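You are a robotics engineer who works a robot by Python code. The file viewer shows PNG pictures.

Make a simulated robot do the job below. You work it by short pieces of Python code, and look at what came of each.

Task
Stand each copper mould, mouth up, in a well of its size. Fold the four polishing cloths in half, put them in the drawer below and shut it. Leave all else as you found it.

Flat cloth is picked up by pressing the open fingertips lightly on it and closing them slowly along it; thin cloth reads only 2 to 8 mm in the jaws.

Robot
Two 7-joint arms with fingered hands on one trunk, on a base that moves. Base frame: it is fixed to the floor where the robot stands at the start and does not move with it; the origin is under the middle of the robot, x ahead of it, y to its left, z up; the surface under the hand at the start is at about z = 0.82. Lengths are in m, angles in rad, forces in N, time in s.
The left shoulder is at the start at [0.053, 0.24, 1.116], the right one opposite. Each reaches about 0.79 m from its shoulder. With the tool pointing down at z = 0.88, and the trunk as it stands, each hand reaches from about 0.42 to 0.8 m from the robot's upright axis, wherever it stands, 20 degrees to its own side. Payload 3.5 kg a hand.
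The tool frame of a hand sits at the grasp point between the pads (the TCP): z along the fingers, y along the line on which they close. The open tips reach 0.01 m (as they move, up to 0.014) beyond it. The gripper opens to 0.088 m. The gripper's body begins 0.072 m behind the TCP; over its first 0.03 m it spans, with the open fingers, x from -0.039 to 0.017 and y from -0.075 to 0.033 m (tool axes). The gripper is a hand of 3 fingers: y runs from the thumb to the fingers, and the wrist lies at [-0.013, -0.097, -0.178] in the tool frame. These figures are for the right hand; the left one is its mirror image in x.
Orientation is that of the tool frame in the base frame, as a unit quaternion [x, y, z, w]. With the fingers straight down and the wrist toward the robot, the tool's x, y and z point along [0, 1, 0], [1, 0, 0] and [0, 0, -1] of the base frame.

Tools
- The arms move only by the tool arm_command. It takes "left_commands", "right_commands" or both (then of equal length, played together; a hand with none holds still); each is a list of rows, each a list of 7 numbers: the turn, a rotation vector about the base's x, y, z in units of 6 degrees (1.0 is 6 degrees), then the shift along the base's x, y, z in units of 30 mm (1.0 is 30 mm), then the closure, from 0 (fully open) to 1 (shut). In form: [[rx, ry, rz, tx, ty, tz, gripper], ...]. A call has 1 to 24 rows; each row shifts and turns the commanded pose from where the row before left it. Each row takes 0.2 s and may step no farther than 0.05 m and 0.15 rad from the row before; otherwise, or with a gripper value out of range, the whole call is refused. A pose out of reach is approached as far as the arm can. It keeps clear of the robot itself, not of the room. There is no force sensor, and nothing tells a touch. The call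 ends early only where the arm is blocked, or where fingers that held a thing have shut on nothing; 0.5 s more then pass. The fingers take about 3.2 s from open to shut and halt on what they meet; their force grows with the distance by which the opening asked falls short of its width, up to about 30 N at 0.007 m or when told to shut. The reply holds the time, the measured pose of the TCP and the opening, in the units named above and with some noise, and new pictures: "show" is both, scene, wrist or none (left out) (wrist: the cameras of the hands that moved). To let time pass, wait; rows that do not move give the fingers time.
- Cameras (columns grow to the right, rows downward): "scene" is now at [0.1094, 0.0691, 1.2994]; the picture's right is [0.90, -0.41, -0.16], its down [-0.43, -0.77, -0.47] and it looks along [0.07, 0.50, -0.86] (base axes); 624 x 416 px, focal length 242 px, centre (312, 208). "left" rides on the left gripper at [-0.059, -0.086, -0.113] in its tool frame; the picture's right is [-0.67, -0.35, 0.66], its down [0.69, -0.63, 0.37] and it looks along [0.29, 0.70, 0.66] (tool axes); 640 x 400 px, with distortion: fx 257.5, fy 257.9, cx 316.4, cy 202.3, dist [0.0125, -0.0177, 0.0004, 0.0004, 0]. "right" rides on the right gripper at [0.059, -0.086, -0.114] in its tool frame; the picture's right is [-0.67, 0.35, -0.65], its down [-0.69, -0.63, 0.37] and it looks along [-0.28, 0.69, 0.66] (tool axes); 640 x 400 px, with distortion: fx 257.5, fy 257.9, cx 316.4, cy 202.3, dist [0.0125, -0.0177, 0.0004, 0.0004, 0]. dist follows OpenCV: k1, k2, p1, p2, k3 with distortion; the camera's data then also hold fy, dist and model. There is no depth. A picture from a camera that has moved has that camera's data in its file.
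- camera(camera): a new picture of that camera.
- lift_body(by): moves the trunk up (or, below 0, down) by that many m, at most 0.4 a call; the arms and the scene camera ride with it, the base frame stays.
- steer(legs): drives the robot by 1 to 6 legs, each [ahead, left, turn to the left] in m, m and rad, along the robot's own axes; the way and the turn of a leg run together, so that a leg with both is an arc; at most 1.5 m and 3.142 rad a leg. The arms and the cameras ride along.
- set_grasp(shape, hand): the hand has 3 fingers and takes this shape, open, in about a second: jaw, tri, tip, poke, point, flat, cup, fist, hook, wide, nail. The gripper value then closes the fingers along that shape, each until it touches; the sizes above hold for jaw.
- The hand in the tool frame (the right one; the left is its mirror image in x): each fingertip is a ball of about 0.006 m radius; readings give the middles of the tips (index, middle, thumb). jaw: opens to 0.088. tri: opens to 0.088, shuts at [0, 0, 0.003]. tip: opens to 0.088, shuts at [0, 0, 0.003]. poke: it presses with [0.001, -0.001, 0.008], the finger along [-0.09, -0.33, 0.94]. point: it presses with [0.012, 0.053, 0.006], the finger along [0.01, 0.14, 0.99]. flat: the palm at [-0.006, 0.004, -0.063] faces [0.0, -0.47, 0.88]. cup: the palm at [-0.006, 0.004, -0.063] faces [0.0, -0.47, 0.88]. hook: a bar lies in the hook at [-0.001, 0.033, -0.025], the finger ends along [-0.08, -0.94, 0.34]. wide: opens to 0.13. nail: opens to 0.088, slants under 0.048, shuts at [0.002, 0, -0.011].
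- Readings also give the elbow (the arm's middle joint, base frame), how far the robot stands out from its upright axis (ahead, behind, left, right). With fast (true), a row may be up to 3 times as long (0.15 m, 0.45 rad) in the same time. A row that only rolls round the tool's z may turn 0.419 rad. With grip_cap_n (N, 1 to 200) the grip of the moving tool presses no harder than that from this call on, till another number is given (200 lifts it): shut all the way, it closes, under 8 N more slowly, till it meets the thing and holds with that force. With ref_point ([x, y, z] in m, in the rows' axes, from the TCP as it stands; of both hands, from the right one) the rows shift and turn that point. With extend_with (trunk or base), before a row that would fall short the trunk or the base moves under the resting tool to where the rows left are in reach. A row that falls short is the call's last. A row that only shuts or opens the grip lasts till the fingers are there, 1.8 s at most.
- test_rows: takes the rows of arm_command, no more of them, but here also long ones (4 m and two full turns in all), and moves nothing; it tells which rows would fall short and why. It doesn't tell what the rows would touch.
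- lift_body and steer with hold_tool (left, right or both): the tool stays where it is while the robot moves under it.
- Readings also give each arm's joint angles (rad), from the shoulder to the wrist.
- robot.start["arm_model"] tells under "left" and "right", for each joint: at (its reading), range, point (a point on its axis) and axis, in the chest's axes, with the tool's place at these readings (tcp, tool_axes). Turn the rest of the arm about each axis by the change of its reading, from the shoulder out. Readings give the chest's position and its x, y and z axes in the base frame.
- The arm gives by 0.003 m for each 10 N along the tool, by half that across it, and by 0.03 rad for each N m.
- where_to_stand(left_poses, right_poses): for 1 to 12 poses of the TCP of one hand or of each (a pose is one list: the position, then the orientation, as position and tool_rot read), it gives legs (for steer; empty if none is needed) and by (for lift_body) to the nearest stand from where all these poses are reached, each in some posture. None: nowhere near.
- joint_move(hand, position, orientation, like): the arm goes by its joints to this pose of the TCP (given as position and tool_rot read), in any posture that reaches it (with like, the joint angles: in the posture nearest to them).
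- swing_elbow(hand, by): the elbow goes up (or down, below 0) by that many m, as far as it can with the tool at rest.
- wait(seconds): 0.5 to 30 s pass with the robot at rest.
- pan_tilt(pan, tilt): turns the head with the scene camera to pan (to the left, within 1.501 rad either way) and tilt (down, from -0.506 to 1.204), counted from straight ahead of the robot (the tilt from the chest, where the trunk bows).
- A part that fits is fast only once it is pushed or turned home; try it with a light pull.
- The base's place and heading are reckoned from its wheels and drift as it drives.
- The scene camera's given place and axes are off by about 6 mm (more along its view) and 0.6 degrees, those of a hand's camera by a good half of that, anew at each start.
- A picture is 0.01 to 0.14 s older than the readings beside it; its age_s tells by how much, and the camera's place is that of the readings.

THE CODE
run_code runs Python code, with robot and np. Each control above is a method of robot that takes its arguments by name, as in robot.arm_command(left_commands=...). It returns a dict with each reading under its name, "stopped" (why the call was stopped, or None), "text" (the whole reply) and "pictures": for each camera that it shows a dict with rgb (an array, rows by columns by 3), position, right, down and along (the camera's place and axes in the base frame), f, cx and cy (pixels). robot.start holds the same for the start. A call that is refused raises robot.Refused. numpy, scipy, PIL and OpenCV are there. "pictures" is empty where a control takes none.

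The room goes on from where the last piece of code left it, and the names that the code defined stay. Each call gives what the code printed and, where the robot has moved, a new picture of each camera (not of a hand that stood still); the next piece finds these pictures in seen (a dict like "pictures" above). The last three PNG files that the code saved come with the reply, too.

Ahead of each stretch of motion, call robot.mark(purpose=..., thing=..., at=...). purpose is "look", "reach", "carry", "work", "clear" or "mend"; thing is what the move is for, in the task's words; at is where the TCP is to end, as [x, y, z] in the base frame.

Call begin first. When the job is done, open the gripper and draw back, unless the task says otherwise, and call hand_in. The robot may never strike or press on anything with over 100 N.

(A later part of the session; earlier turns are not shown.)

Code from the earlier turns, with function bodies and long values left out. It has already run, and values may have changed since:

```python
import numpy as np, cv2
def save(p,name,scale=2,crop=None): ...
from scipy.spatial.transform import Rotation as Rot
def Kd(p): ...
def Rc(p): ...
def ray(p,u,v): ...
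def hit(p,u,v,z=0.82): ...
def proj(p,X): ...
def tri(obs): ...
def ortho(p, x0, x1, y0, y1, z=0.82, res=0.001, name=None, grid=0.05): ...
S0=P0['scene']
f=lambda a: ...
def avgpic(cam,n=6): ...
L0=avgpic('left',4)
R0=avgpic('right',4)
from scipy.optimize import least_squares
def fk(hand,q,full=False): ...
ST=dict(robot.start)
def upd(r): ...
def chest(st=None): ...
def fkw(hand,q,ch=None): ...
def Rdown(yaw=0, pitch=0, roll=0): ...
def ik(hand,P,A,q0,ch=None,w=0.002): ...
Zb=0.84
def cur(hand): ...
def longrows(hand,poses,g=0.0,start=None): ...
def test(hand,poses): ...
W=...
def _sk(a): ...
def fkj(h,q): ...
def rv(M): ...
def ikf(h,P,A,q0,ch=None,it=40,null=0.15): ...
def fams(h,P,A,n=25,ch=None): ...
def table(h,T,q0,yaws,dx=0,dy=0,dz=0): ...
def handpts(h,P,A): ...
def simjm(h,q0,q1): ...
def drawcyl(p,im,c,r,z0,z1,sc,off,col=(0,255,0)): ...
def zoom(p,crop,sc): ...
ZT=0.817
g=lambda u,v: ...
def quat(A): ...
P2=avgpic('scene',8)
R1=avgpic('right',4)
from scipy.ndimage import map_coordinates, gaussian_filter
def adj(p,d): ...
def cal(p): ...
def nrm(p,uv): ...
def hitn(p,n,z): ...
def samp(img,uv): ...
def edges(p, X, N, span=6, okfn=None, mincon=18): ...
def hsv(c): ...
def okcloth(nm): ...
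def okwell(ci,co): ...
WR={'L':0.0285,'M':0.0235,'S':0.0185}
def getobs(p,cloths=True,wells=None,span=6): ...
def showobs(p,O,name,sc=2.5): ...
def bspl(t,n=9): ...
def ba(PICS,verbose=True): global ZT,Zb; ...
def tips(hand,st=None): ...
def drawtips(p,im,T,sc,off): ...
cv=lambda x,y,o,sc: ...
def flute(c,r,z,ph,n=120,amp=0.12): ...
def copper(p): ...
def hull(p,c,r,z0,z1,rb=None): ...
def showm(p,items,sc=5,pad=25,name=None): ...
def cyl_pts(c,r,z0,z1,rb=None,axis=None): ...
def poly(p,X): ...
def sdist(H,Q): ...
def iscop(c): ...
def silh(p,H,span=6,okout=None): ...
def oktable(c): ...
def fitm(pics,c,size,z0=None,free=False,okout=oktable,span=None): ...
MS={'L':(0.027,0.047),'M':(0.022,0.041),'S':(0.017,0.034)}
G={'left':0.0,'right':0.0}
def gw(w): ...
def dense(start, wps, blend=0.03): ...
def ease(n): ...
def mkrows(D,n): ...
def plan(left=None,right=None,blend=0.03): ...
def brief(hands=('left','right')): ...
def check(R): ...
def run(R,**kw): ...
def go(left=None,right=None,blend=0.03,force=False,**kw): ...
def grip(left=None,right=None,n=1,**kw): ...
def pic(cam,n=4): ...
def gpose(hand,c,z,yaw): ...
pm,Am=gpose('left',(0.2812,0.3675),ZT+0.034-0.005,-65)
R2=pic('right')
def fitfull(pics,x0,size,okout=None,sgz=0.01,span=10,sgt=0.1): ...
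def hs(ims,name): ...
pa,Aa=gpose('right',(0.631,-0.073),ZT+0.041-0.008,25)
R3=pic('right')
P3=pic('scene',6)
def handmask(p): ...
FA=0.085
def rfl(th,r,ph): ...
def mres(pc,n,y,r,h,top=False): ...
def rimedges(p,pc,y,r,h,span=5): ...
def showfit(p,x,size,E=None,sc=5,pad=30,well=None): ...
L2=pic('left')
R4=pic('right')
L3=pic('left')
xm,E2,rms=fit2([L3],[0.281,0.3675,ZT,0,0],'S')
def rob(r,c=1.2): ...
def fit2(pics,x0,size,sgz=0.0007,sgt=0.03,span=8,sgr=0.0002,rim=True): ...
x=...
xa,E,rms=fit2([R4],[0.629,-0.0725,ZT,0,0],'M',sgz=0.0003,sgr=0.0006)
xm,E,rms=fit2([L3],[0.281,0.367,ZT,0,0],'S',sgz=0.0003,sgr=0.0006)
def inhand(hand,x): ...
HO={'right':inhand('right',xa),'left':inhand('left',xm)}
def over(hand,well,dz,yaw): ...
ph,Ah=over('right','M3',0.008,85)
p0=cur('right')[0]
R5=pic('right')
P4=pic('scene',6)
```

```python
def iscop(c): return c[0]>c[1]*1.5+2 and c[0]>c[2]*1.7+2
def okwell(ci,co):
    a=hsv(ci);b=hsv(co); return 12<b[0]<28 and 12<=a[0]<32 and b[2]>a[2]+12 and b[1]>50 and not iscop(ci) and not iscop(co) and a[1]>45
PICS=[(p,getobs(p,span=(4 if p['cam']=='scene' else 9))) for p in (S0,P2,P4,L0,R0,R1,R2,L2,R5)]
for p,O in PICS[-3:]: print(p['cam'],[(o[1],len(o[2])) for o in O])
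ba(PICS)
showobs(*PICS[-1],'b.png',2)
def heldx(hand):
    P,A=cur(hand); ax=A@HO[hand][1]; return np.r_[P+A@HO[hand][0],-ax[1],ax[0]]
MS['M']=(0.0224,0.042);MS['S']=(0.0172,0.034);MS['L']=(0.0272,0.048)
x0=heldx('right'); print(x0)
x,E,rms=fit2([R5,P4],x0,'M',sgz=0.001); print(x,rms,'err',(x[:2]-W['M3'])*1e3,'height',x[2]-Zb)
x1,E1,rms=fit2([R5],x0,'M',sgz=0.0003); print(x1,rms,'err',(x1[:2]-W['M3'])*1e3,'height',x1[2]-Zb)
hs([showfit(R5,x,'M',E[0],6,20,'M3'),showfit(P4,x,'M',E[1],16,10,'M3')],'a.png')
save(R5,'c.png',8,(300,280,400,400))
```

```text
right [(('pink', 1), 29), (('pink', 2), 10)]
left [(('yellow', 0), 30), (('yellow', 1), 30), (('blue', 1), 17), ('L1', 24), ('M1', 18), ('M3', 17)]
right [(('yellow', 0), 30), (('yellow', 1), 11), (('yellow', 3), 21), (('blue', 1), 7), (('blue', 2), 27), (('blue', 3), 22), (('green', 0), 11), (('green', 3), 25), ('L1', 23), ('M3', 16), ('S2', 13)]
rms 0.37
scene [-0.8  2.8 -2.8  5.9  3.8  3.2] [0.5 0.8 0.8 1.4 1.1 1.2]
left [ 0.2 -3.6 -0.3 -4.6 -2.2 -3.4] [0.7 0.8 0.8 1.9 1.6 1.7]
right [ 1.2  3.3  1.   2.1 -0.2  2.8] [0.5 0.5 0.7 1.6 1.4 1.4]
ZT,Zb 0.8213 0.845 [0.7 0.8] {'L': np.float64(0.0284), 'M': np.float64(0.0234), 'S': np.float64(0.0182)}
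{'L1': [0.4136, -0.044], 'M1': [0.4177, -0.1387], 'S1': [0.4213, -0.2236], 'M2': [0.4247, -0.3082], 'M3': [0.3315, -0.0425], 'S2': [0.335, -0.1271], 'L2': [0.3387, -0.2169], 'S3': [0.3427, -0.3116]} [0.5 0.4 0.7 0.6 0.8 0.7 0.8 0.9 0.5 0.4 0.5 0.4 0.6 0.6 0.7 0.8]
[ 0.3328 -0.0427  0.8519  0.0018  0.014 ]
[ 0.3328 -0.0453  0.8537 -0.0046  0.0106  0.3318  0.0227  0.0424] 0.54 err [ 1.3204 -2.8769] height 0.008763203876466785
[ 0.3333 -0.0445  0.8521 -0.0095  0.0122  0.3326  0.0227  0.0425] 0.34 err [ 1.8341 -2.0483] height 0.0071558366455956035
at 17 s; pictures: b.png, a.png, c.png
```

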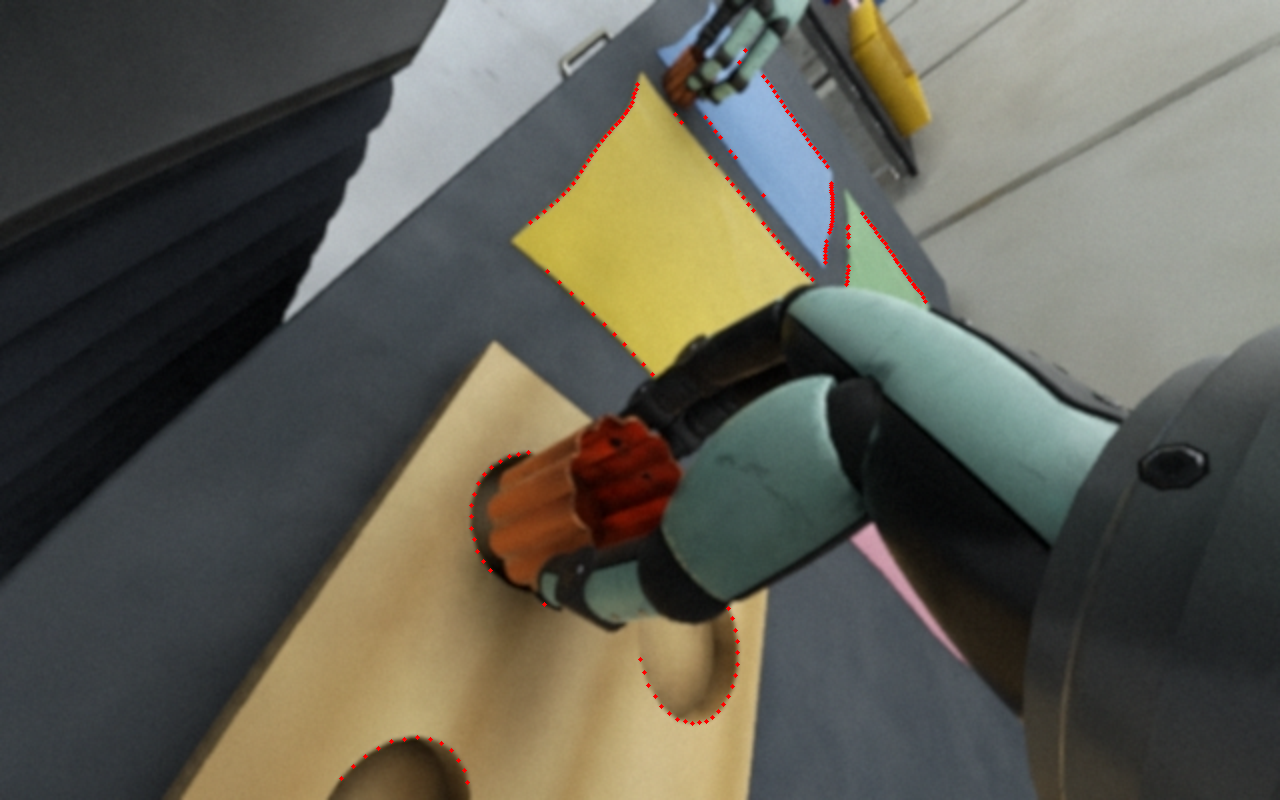

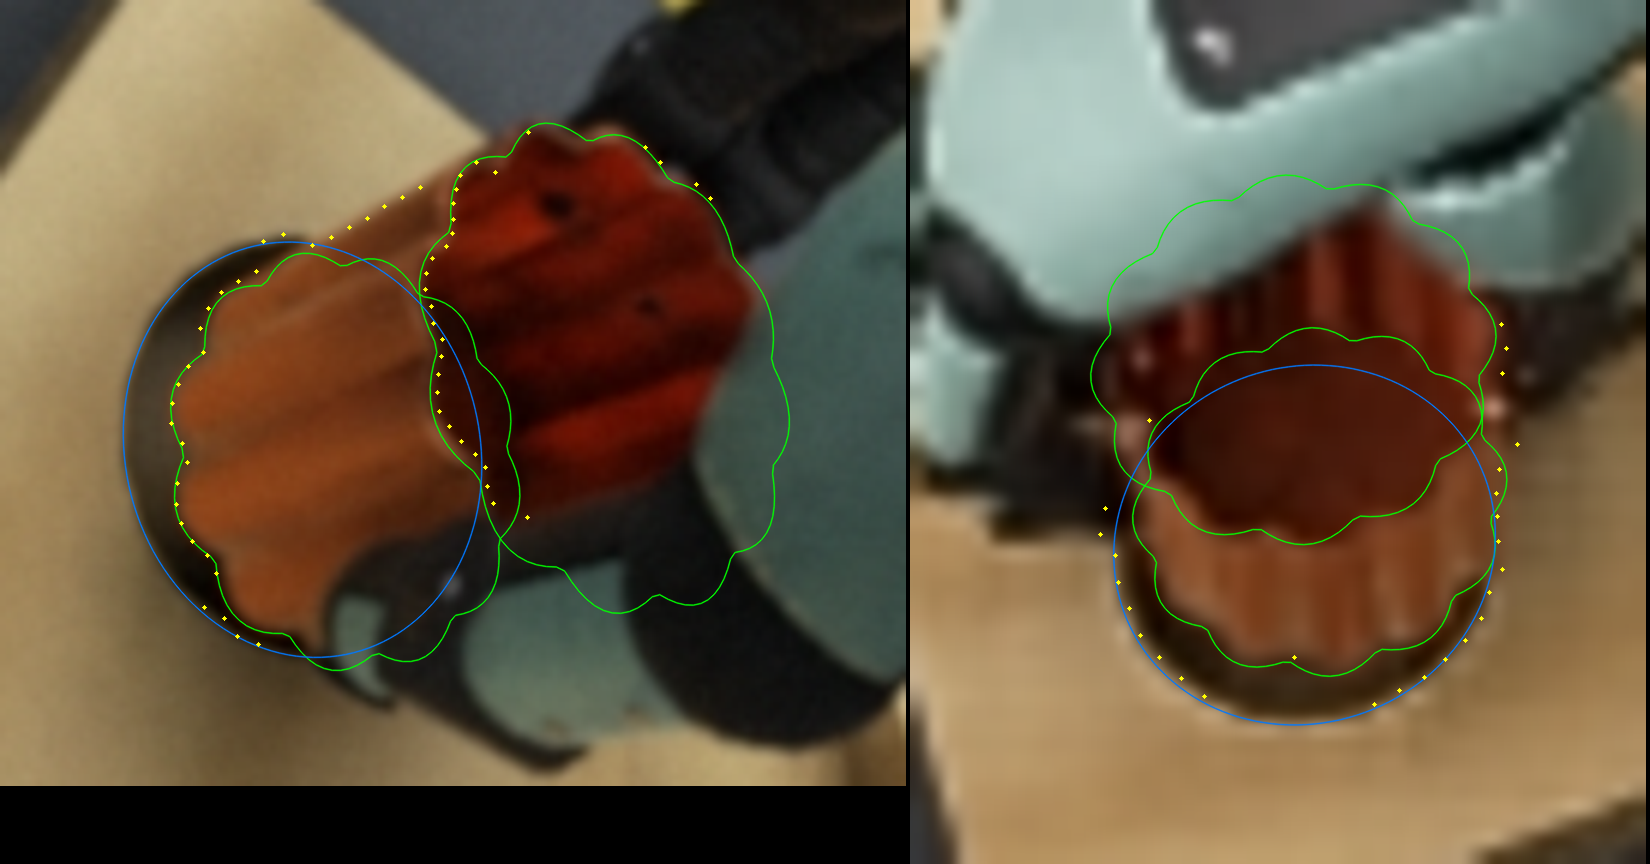

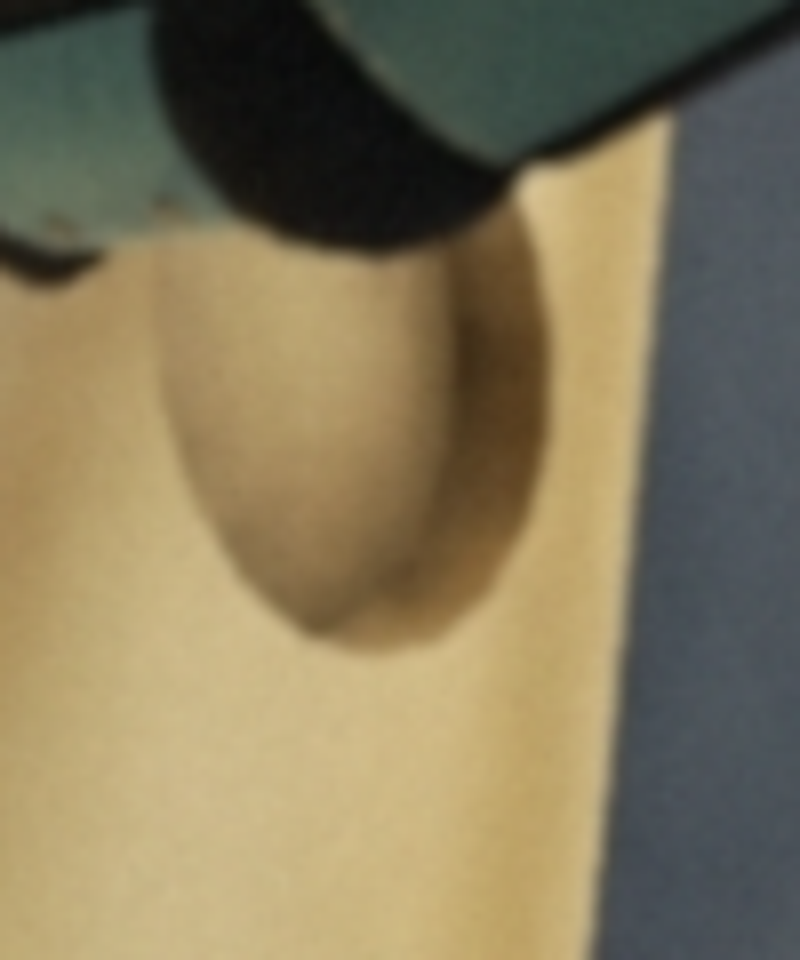

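```python
pc=cal(R5); rim=hit(pc,*cv(550,385,(300,280),8),Zb); 
for d in (0.008,0.010,0.012,0.014,0.016): 
    th=np.linspace(0,2*np.pi,90); uv=proj(pc,np.c_[W['L1'][0]+WR['L']*np.cos(th),W['L1'][1]+WR['L']*np.sin(th),0*th+Zb-d]); print(d,((uv[uv[:,0].argmax()]+.5-[300,280])*8).round())
p0,A0=cur('right')
go(right=[(p0+[-0.0016,0.0022,-0.009],A0,None,0.005)])
R6=pic('right');P5=pic('scene',6)
HO['right']=(np.array([-0.0009,-0.0026,0.0328]),HO['right'][1])
x1,E1,rms=fit2([R6],heldx('right'),'M',sgz=0.0003); print(x1,rms,'err',(x1[:2]-W['M3'])*1e3,'height',x1[2]-Zb)
hs([showfit(R6,x1,'M',E1[0],6,20,'M3'),zoom(P5,(255,225,300,275),16)],'a.png'); print(ST['right_fingertips'])
```

```text
0.008 [493. 369.]
0.01 [479. 370.]
0.012 [464. 370.]
0.014 [451. 371.]
0.016 [437. 372.]
2 rows
right [0.3303, -0.0392, 0.8763] yaw 85.0 z [ 0.006 -0.    -1.   ] w 0.0356 q [ 0.98  0.87 -0.9   2.36  1.59 -1.39  0.44]
t 17.8 chest [0.0252, 0.0011, 1.1186] [0.177 0.001 0.984] base [0.0004, -0.0017, 0.001]
[ 0.3303 -0.0432  0.8436 -0.0284  0.0447  0.3227  0.0225  0.0423] 0.52 err [-1.242  -0.7537] height -0.001362989858321173
[[0.0047, 0.0219, 0.0031], [-0.0104, 0.0202, 0.0037], [-0.0004, -0.0297, 0.0021]]
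at 18 s; pictures: scene, right, a.png
```

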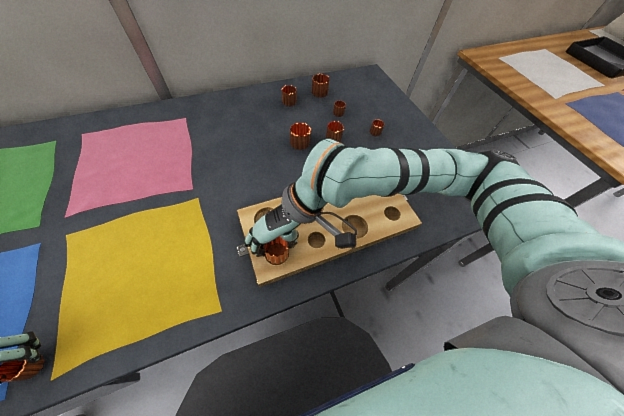

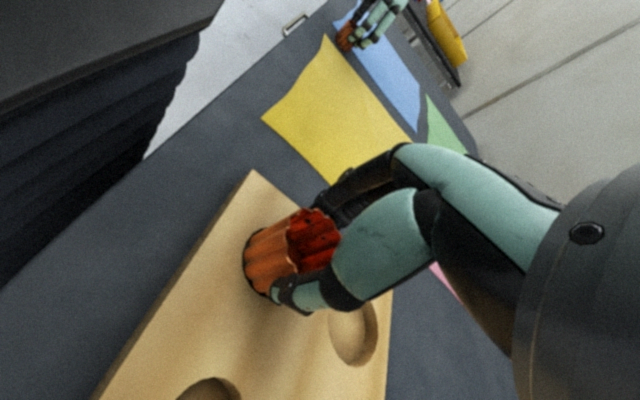

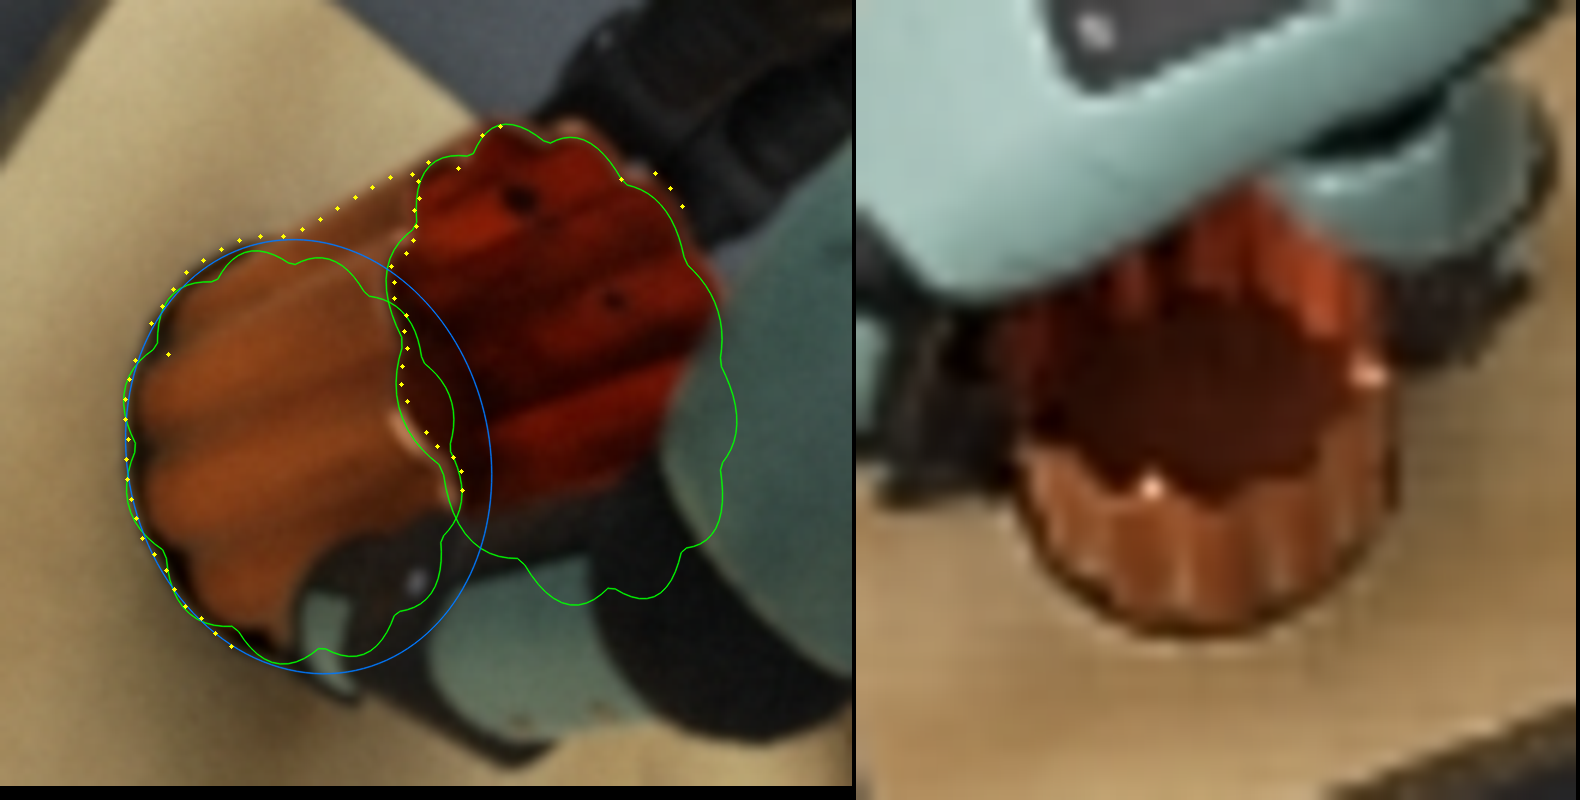

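```python
DEP=0.0138
p0,A0=cur('right')
go(right=[(p0+[0,0,-0.012],A0,None,0.006)])
R7=pic('right',2)
robot.mark(purpose="clear",thing="copper mould",at=(p0+[0,0,0.04]).tolist())
grip(right=gw(0.062))
R8=pic('right',2);P6=pic('scene',4)
hs([zoom(R7,(220,180,370,330),4),zoom(R8,(220,180,370,330),4),zoom(P6,(255,225,300,275),12)],'a.png')
```

```text
4 rows
right [0.33, -0.0399, 0.8643] yaw 85.0 z [ 0.006 -0.    -1.   ] w 0.0356 q [ 0.93  0.86 -0.9   2.35  1.56 -1.39  0.41]
t 18.9 chest [0.0253, 0.001, 1.1178] [0.178 0.001 0.984] base [0.0004, -0.0017, 0.001]
right width 0.062 [[0.0047, 0.0369, 0.0036], [-0.0091, 0.0356, 0.0025], [-0.0003, -0.0381, 0.0036]]
at 20 s; pictures: scene, right, a.png
```

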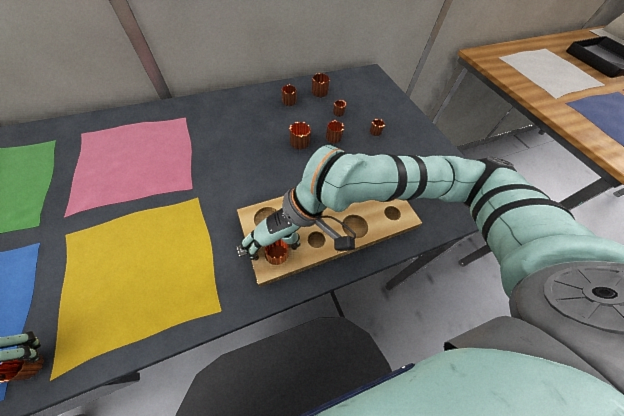

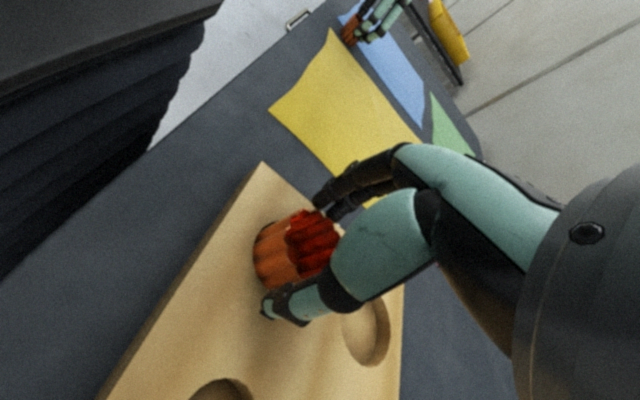

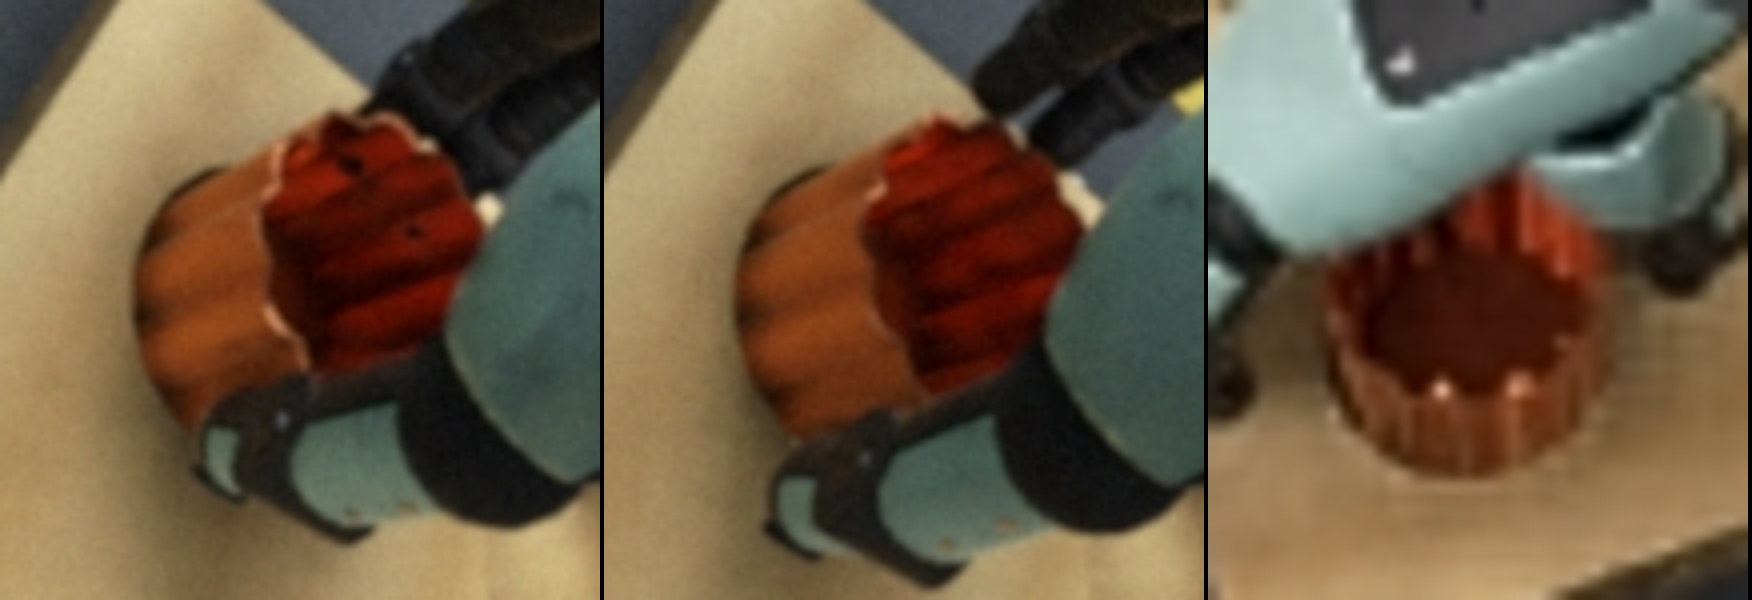

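```python
DEP=0.0145
MP={}
for k,c,sz,pics in [('b',(0.6325,-0.188),'L',[R1,R2,P4]),('c',(0.624,-0.2875),'M',[P2,P6,R0]),('d',(0.613,-0.4167),'S',[P2,P6,R0]),('e',(0.7257,-0.3454),'S',[P2,P6]),('f',(0.814,-0.214),'M',[P6,R1,R3]),('g',(0.837,-0.3246),'L',[P6,R1])]:
    x,E,rms=fit2(pics,[*c,ZT,0,0],sz,sgz=0.0002,sgt=0.003,rim=False); MP[k]=(x[:2],sz); print(k,x,rms)
xm,E,rms=fit2([L3],[0.281,0.367,ZT,0,0],'S',sgz=0.0003,sgr=0.0004)
P,A=L3['tool']; HO['left']=(A.T@(xm[:3]-P),A.T@Rot.from_rotvec([xm[3],xm[4],0]).apply([0,0,1.])); print(HO['left'])
GD={'S':0.005,'M':0.008,'L':0.010}
def gpose2(k,yaw,hand='right'):
    c,sz=MP[k]; A=Rdown(yaw); return np.array([c[0],c[1],ZT+MS[sz][1]-GD[sz]])+A[:,0]*0.001+A[:,1]*0.001,A
pb,Ab=gpose2('b',25); pr=cur('right')[0]; pl=cur('left')[0]
ph,Ah=over('left','S2',0.007,-50)
robot.mark(purpose="carry",thing="copper mould",at=(ph-[0,0,0.021]).tolist())
go(right=[(pr+[0,0,0.055],None,None,0.03),(pb+[0,0,0.055],Ab,0.0),(pb,None,None,0.025)],
   left=[(pl+[0,0,0.072],None,None,0.03),(np.array([0.345,0.0,0.925]),Rdown(-55)),(ph+[0,0,0.045],Ah),(ph,None,None,0.02)])
L4=pic('left');R9=pic('right');P7=pic('scene',6)
def hover_check(hand,well,p,extra=()):
    sz=well[0]; x,E,rms=fit2([p,*extra],heldx(hand),sz,sgz=0.0003); err=x[:2]-W[well]; print(well,x,rms,'err mm',err*1e3,'height',round(x[2]-Zb,4)); return x,E,err
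PICS.append((L4,getobs(L4,span=9))); ba(PICS)
x,E,err=hover_check('left','S2',L4)
xb,Eb,rms=fit2([R9],[*MP['b'][0],ZT,0,0],'L',sgz=0.0003,sgt=0.01); P,A=cur('right'); print('b',xb,rms,A.T@(xb[:3]-P))
hs([showfit(L4,x,'S',E[0],6,20,'S2'),showfit(R9,xb,'L',Eb[0],5,25)],'a.png')
```

```text
b [ 0.6318 -0.1889  0.8215  0.0002 -0.0012  0.2603  0.0269  0.0478] 0.45
c [ 0.6231 -0.287   0.8214  0.0002 -0.0006  0.1228  0.0219  0.0413] 0.54
d [ 0.612  -0.4163  0.8215  0.0004  0.0001  0.0323  0.0168  0.0333] 0.39
e [ 0.7224 -0.3435  0.8213  0.0001 -0.      0.3426  0.0169  0.0334] 0.37
f [ 0.8143 -0.214   0.8213 -0.0007 -0.0001  0.1996  0.0221  0.0414] 0.42
g [ 0.8359 -0.3247  0.8214 -0.0005 -0.0004 -0.2532  0.027   0.0479] 0.37
(array([ 0.0003, -0.0015,  0.0286]), array([-0.0072, -0.0039, -1.    ]))
TEST: left hand would fall short: row 7, 8, 9, 10, 14, 15, 16, 17, 18 (row 7: joint 1, 4 at its end (1 is at the shoulder); short by 0.027 m and 0.017 rad; the last pose is in reach with the trunk moved by 0.2 m; with extend_with the robot looks for a place from which the rows are in reach)
left fingertips at the last pose, as now bent (base frame): [[0.343, -0.146, 0.877], [0.354, -0.135, 0.877], [0.322, -0.11, 0.878]]
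right fingertips at the last pose, as now bent (base frame): [[0.664, -0.167, 0.855], [0.669, -0.18, 0.856], [0.598, -0.203, 0.856]]
Traceback (most recent call last):
  File "code26", line 14, in <module>
    go(right=[(pr+[0,0,0.055],None,None,0.03),(pb+[0,0,0.055],Ab,0.0),(pb,None,None,0.025)],
    ~~^^^^^^^^^^^^^^^^^^^^^^^^^^^^^^^^^^^^^^^^^^^^^^^^^^^^^^^^^^^^^^^^^^^^^^^^^^^^^^^^^^^^^^
  File "code17", line 58, in go
    if not force: raise RuntimeError('not in reach')
                  ^^^^^^^^^^^^^^^^^^^^^^^^^^^^^^^^^^
RuntimeError: not in reach
at 20 s; pictures: scene
```

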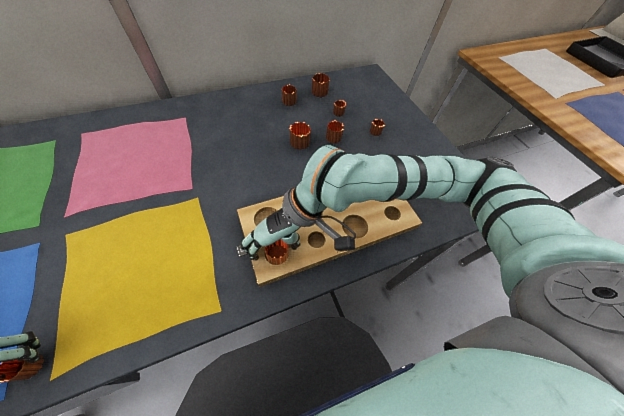

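```python
RW=[(pr+[0,0,0.055],None,None,0.03),(pb+[0,0,0.055],Ab,0.0),(pb,None,None,0.025)]
for well in('S2','S1'):
  for yaw in(-35,-50,-65,-80):
    ph,Ah=over('left',well,0.007,yaw)
    R=plan(left=[(pl+[0.0,0,0.05],None,None,0.03),(np.array([0.42,0.22,0.925]),Rdown(-60)),(np.array([0.40,0.0,0.925]),Ah),(ph+[0,0,0.045],Ah),(ph-[0,0,0.02],None,None,0.02)],right=RW)
    print(well,yaw,len(R['left']),check(R)[1].split('\n')[0][:260])
```

```text
S2 -35 20 every row is in reach
S2 -50 20 every row is in reach
S2 -65 20 every row is in reach
S2 -80 20 every row is in reach
S1 -35 22 every row is in reach
S1 -50 22 every row is in reach
S1 -65 22 every row is in reach
S1 -80 22 every row is in reach
at 20 s; pictures: scene
```

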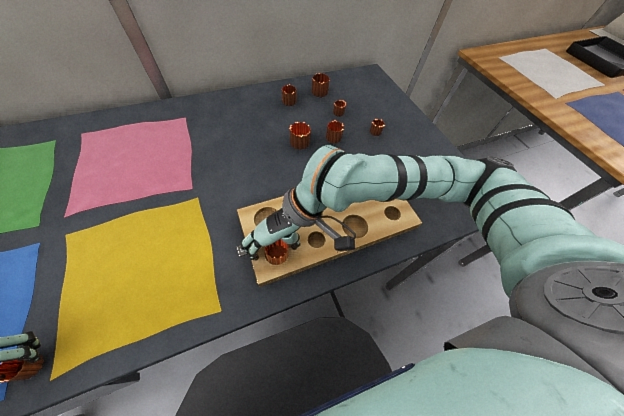

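```python
def plan(left=None,right=None,blend=0.03,sync=True):
    D={h:dense((*cur(h),G[h]),w,blend) for h,w in(('left',left),('right',right)) if w}
    def nn(T): n=int(np.ceil(T)); return max(1,n+(1 if n>=3 else 0))
    n=nn(max(d[3][-1] for d in D.values())); R={}
    for h,d in D.items():
        rows=mkrows(d,n if sync else nn(d[3][-1])); R[h]=rows+[[0.]*6+[rows[-1][6]]]*(n-len(rows))
    return R
def go(left=None,right=None,blend=0.03,force=False,sync=True,**kw):
    R=plan(left,right,blend,sync); ok,t=check(R)
    if not ok:
        print('TEST:',t)
        if not force: raise RuntimeError('not in reach')
    res=run(R,**kw); print(len(next(iter(R.values()))),'rows'); brief(tuple(R)); return res
ph,Ah=over('left','S2',0.007,-55)
robot.mark(purpose="carry",thing="copper mould",at=(ph-[0,0,0.021]).tolist())
go(right=RW,left=[(pl+[0.0,0,0.05],None,None,0.03),(np.array([0.42,0.22,0.925]),Rdown(-60)),(np.array([0.40,0.0,0.925]),Ah),(ph+[0,0,0.045],Ah),(ph,None,None,0.02)],sync=False)
L4=pic('left');R9=pic('right');P7=pic('scene',6)
def hover_check(hand,well,p,extra=()):
    sz=well[0]; x,E,rms=fit2([p,*extra],heldx(hand),sz,sgz=0.0003); err=x[:2]-W[well]; print(well,x,rms,'err mm',err*1e3,'height',round(x[2]-Zb,4),'pred',(heldx(hand)[:2]-W[well])*1e3); return x,E,err
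PICS.append((L4,getobs(L4,span=9))); ba(PICS)
x,E,err=hover_check('left','S2',L4)
xb,Eb,rms=fit2([R9],[*MP['b'][0],ZT,0,0],'L',sgz=0.0003,sgt=0.01); P,A=cur('right'); print('b',xb,rms,A.T@(xb[:3]-P))
hs([showfit(L4,x,'S',E[0],6,20,'S2'),showfit(R9,xb,'L',Eb[0],5,25)],'a.png')
```

```text
19 rows
left [0.3363, -0.1282, 0.8807] yaw -55.2 z [ 0.003  0.005 -1.   ] w 0.026 q [ 1.35  0.31 -1.21  2.07  1.23 -1.7   1.48]
right [0.6327, -0.1876, 0.8583] yaw 25.2 z [-0.006  0.002 -1.   ] w 0.0809 q [ 1.09  0.86 -0.78  1.48  1.37 -1.25  0.65]
t 25.6 chest [0.0275, -0.0012, 1.1173] [ 0.18  -0.001  0.984] base [0.0004, -0.0017, 0.001]
rms 0.37
scene [-0.8  2.8 -2.4  6.   3.9  3.3] [0.5 0.8 0.8 1.4 1.1 1.1]
left [ 0.1 -4.1 -0.2 -5.2 -2.1 -3.6] [0.6 0.7 0.7 1.7 1.5 1.3]
right [1.3 3.2 1.  1.9 0.1 2.8] [0.5 0.5 0.7 1.5 1.4 1.3]
ZT,Zb 0.8215 0.8451 [0.7 0.7] {'L': np.float64(0.0283), 'M': np.float64(0.0233), 'S': np.float64(0.0182)}
{'L1': [0.4135, -0.0439], 'M1': [0.4176, -0.1384], 'S1': [0.4211, -0.2231], 'M2': [0.4247, -0.3076], 'M3': [0.3315, -0.0423], 'S2': [0.335, -0.1268], 'L2': [0.3389, -0.2166], 'S3': [0.343, -0.3111]} [0.5 0.4 0.7 0.6 0.6 0.6 0.7 0.7 0.5 0.4 0.5 0.4 0.5 0.6 0.6 0.7]
S2 [ 0.3348 -0.1272  0.8521  0.0219  0.0071  0.2585  0.0171  0.0339] 0.41 err mm [-0.1653 -0.3669] height 0.007 pred [0.7887 0.1183]
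b [ 0.6318 -0.1883  0.8215  0.0059  0.006   0.2577  0.0272  0.048 ] 0.28 [-0.0004 -0.0009  0.0368]
at 27 s; pictures: scene, right, left, a.png
```

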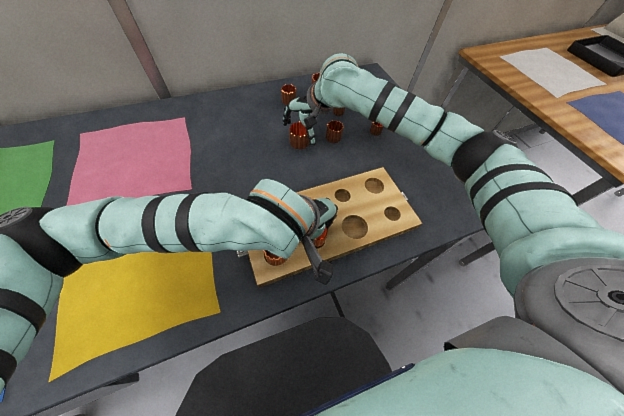

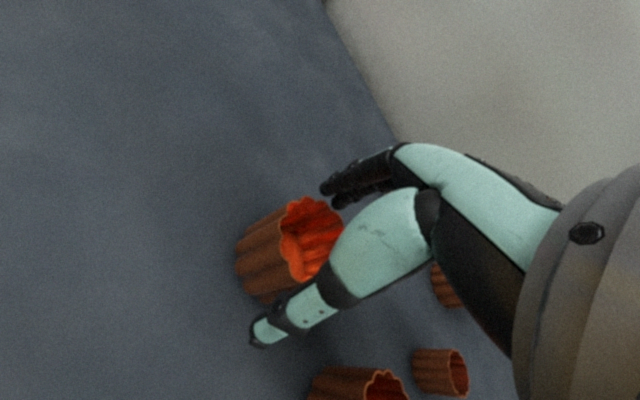

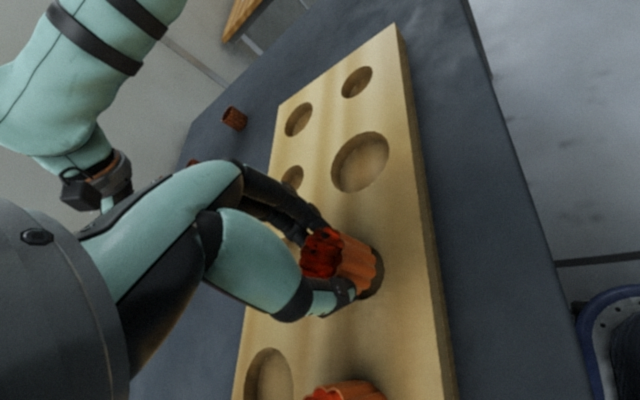

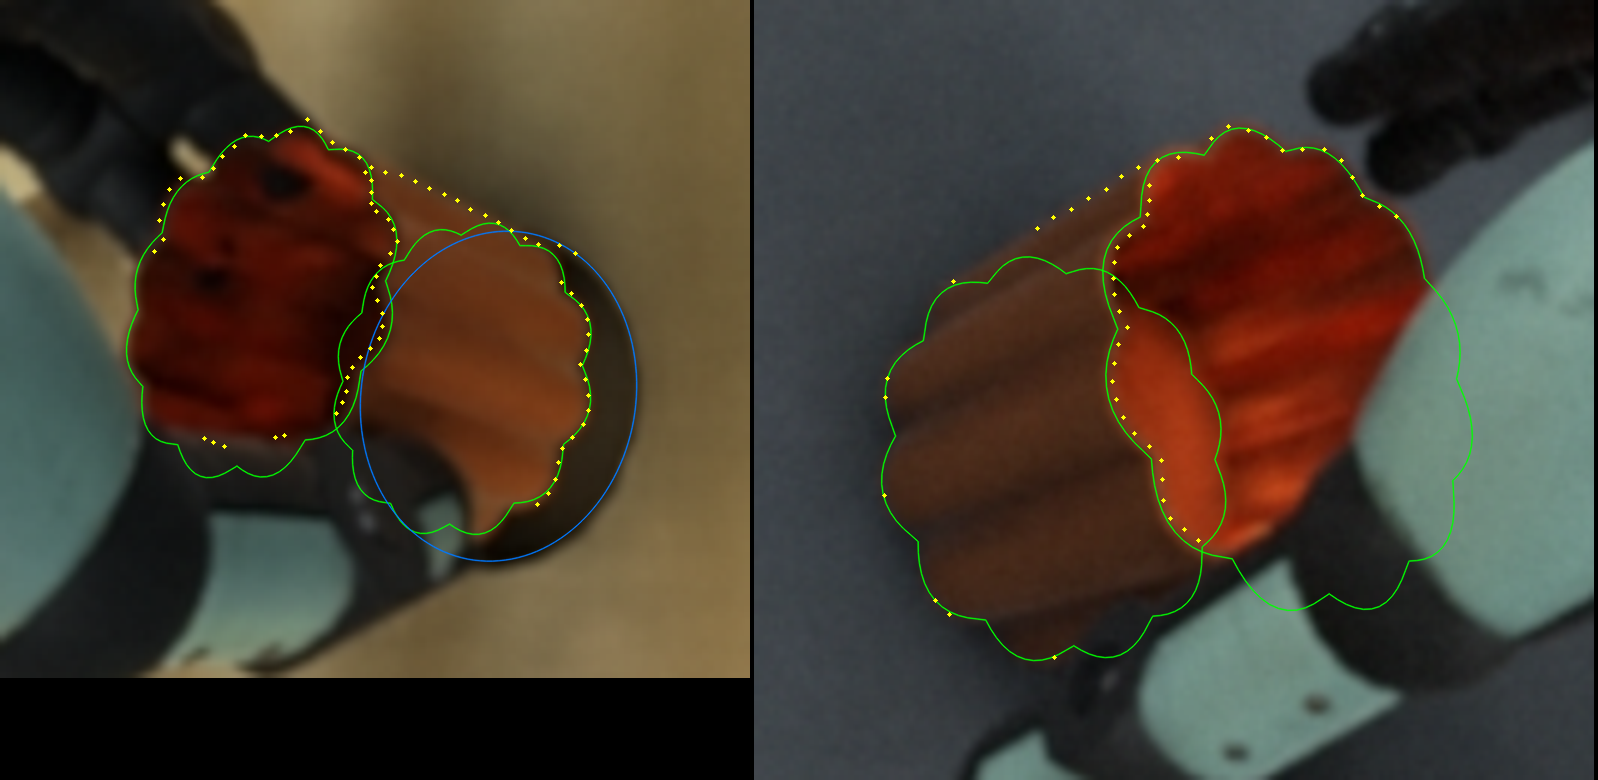

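```python
def seatrows(hand,dxy,dz,n=5):
    w=np.array([0.22,0.22,0.22,0.2,0.14]); rows=[]
    for i in range(5):
        k=[0.7,0.3,0,0,0][i]; rows.append([0,0,0,float(dxy[0]*k/0.03),float(dxy[1]*k/0.03),float(-dz*w[i]/0.03),G[hand]])
    return rows
run({'left':seatrows('left',-err,0.007+0.0137),'right':[[0,0,0,0,0,0,1.]]*5},grip_cap_n=10)
L5=pic('left',2); brief()
robot.mark(purpose="clear",thing="copper mould",at=[0.42,0.3,0.95])
grip(left=gw(0.052),right=1)
L6=pic('left',2); R10=pic('right')
xb,Eb,rms=fit2([R10],[*xb[:2],ZT,0,0],'L',sgz=0.0003); HO['right']=inhand('right',xb); print(xb,rms,HO['right'])
hs([zoom(L5,(270,190,410,330),4),zoom(L6,(270,190,410,330),4),showfit(R10,xb,'L',Eb[0],4,25)],'a.png')
```

```text
left [0.3362, -0.1284, 0.8595] yaw -55.3 z [ 0.003  0.005 -1.   ] w 0.0246 q [ 1.31  0.31 -1.25  2.05  1.16 -1.66  1.46]
right [0.6332, -0.1872, 0.8583] yaw 25.2 z [-0.008  0.003 -1.   ] w 0.0512 q [ 1.09  0.86 -0.78  1.48  1.37 -1.25  0.65]
t 30.6 chest [0.0276, -0.0011, 1.1173] [ 0.18  -0.001  0.984] base [0.0004, -0.0017, 0.001]
left width 0.0557 [[-0.0053, 0.0308, 0.0039], [0.0089, 0.0317, 0.0026], [-0.0003, -0.033, 0.0032]]
right width 0.0465 [[0.0052, 0.0294, 0.0029], [-0.0089, 0.0286, 0.0028], [-0.0008, -0.0326, 0.0019]]
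[ 0.6342 -0.1868  0.8216  0.0186 -0.0117  0.2493  0.0274  0.0484] 0.37 (array([-0.0002,  0.0014,  0.0365]), array([-0.0062, -0.0245, -0.9997]))
at 32 s; pictures: scene, right, left, a.png
```

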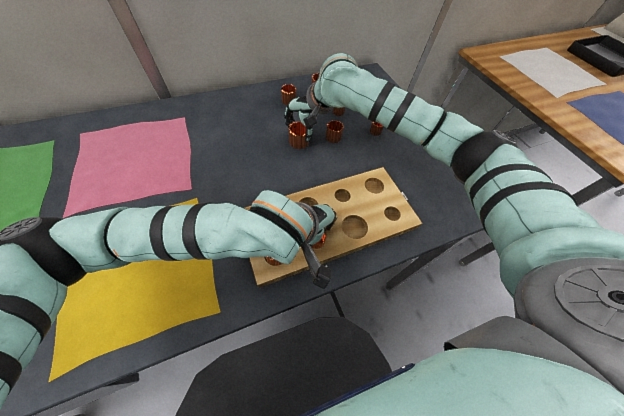

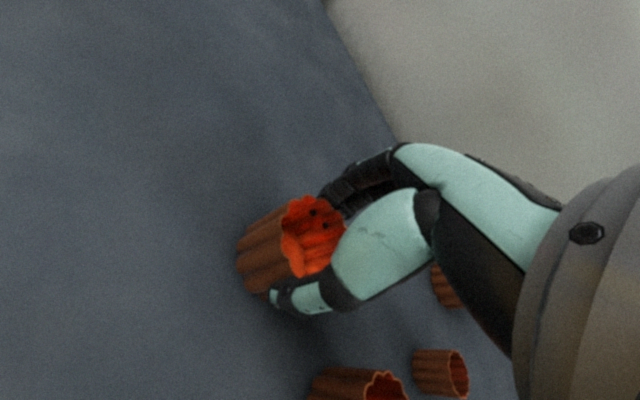

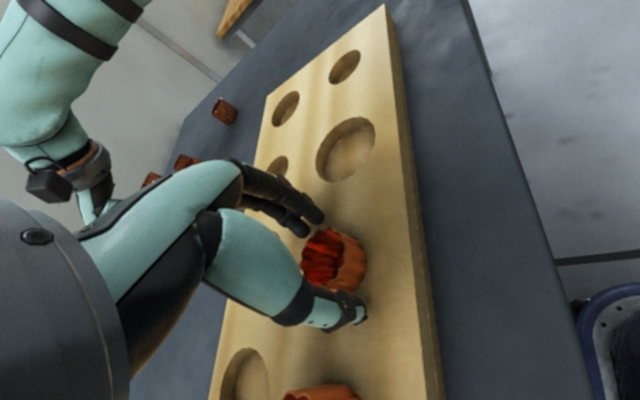

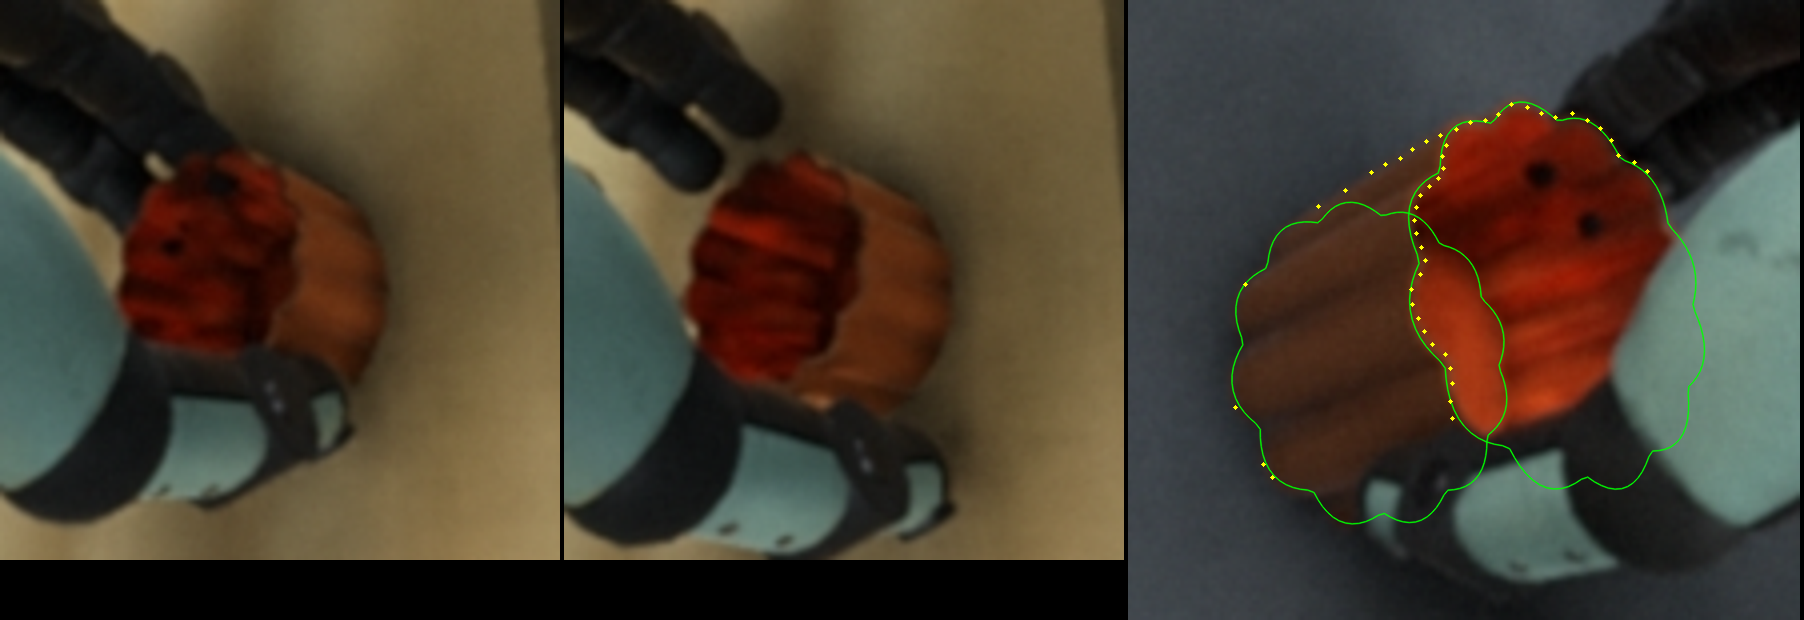

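```python
def iscop(c): return c[0]>c[1]*1.42+2 and c[0]>c[2]*1.55+2
pr=cur('right')[0]; pl=cur('left')[0]
ph,Ah=over('right','L2',0.007,85)
robot.mark(purpose="carry",thing="copper mould",at=(ph-[0,0,0.021]).tolist())
go(left=[(pl+[0,0,0.06],None,None,0.035),(np.array([0.41,0.02,0.95]),Rdown(-50)),(np.array([0.49,0.33,1.0]),Rdown(-25),0.0)],
   right=[(pr+[0,0,0.055],None,None,0.025),(ph+[0,0,0.025],Ah,None,0.032),(ph,None,None,0.02)],sync=False)
R11=pic('right')
PICS.append((R11,getobs(R11,span=8))); ba(PICS)
x,E,err=hover_check('right','L2',R11)
hs([showfit(R11,x,'L',E[0],6,20,'L2')],'a.png')
```

```text
15 rows
left [0.4901, 0.33, 0.9992] yaw -24.7 z [ 0.001  0.003 -1.   ] w 0.0876 q [ 0.78  1.65 -0.43  2.02  1.91 -1.19  0.57]
right [0.3386, -0.2182, 0.8884] yaw 85.0 z [ 0.     0.006 -1.   ] w 0.0462 q [ 0.44  1.45 -0.37  2.34  2.11 -1.2  -0.33]
t 36.0 chest [0.026, 0.0001, 1.1176] [0.178 0.    0.984] base [0.0004, -0.0017, 0.001]
rms 0.52
scene [-0.8  2.7 -2.5  6.1  3.7  3.3] [0.5 0.8 0.8 1.4 1.1 1.1]
left [ 0.2 -4.  -0.1 -5.4 -2.2 -3.6] [0.6 0.7 0.7 1.6 1.5 1.2]
right [1.4 3.2 1.1 2.5 0.2 2.7] [0.5 0.5 0.6 1.3 1.1 1.1]
ZT,Zb 0.8214 0.845 [0.7 0.7] {'L': np.float64(0.0283), 'M': np.float64(0.0233), 'S': np.float64(0.0182)}
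{'L1': [0.4136, -0.044], 'M1': [0.4177, -0.1386], 'S1': [0.4212, -0.2234], 'M2': [0.4248, -0.3079], 'M3': [0.3315, -0.0424], 'S2': [0.335, -0.127], 'L2': [0.3389, -0.2168], 'S3': [0.343, -0.3114]} [0.4 0.3 0.6 0.5 0.5 0.5 0.6 0.6 0.4 0.4 0.4 0.4 0.4 0.5 0.5 0.6]
L2 [ 0.3393 -0.2175  0.8521  0.0154  0.0203  0.2558  0.0274  0.0485] 0.46 err mm [ 0.3901 -0.7787] height 0.0071 pred [0.0419 0.1506]
at 36 s; pictures: scene, right, left, a.png
```

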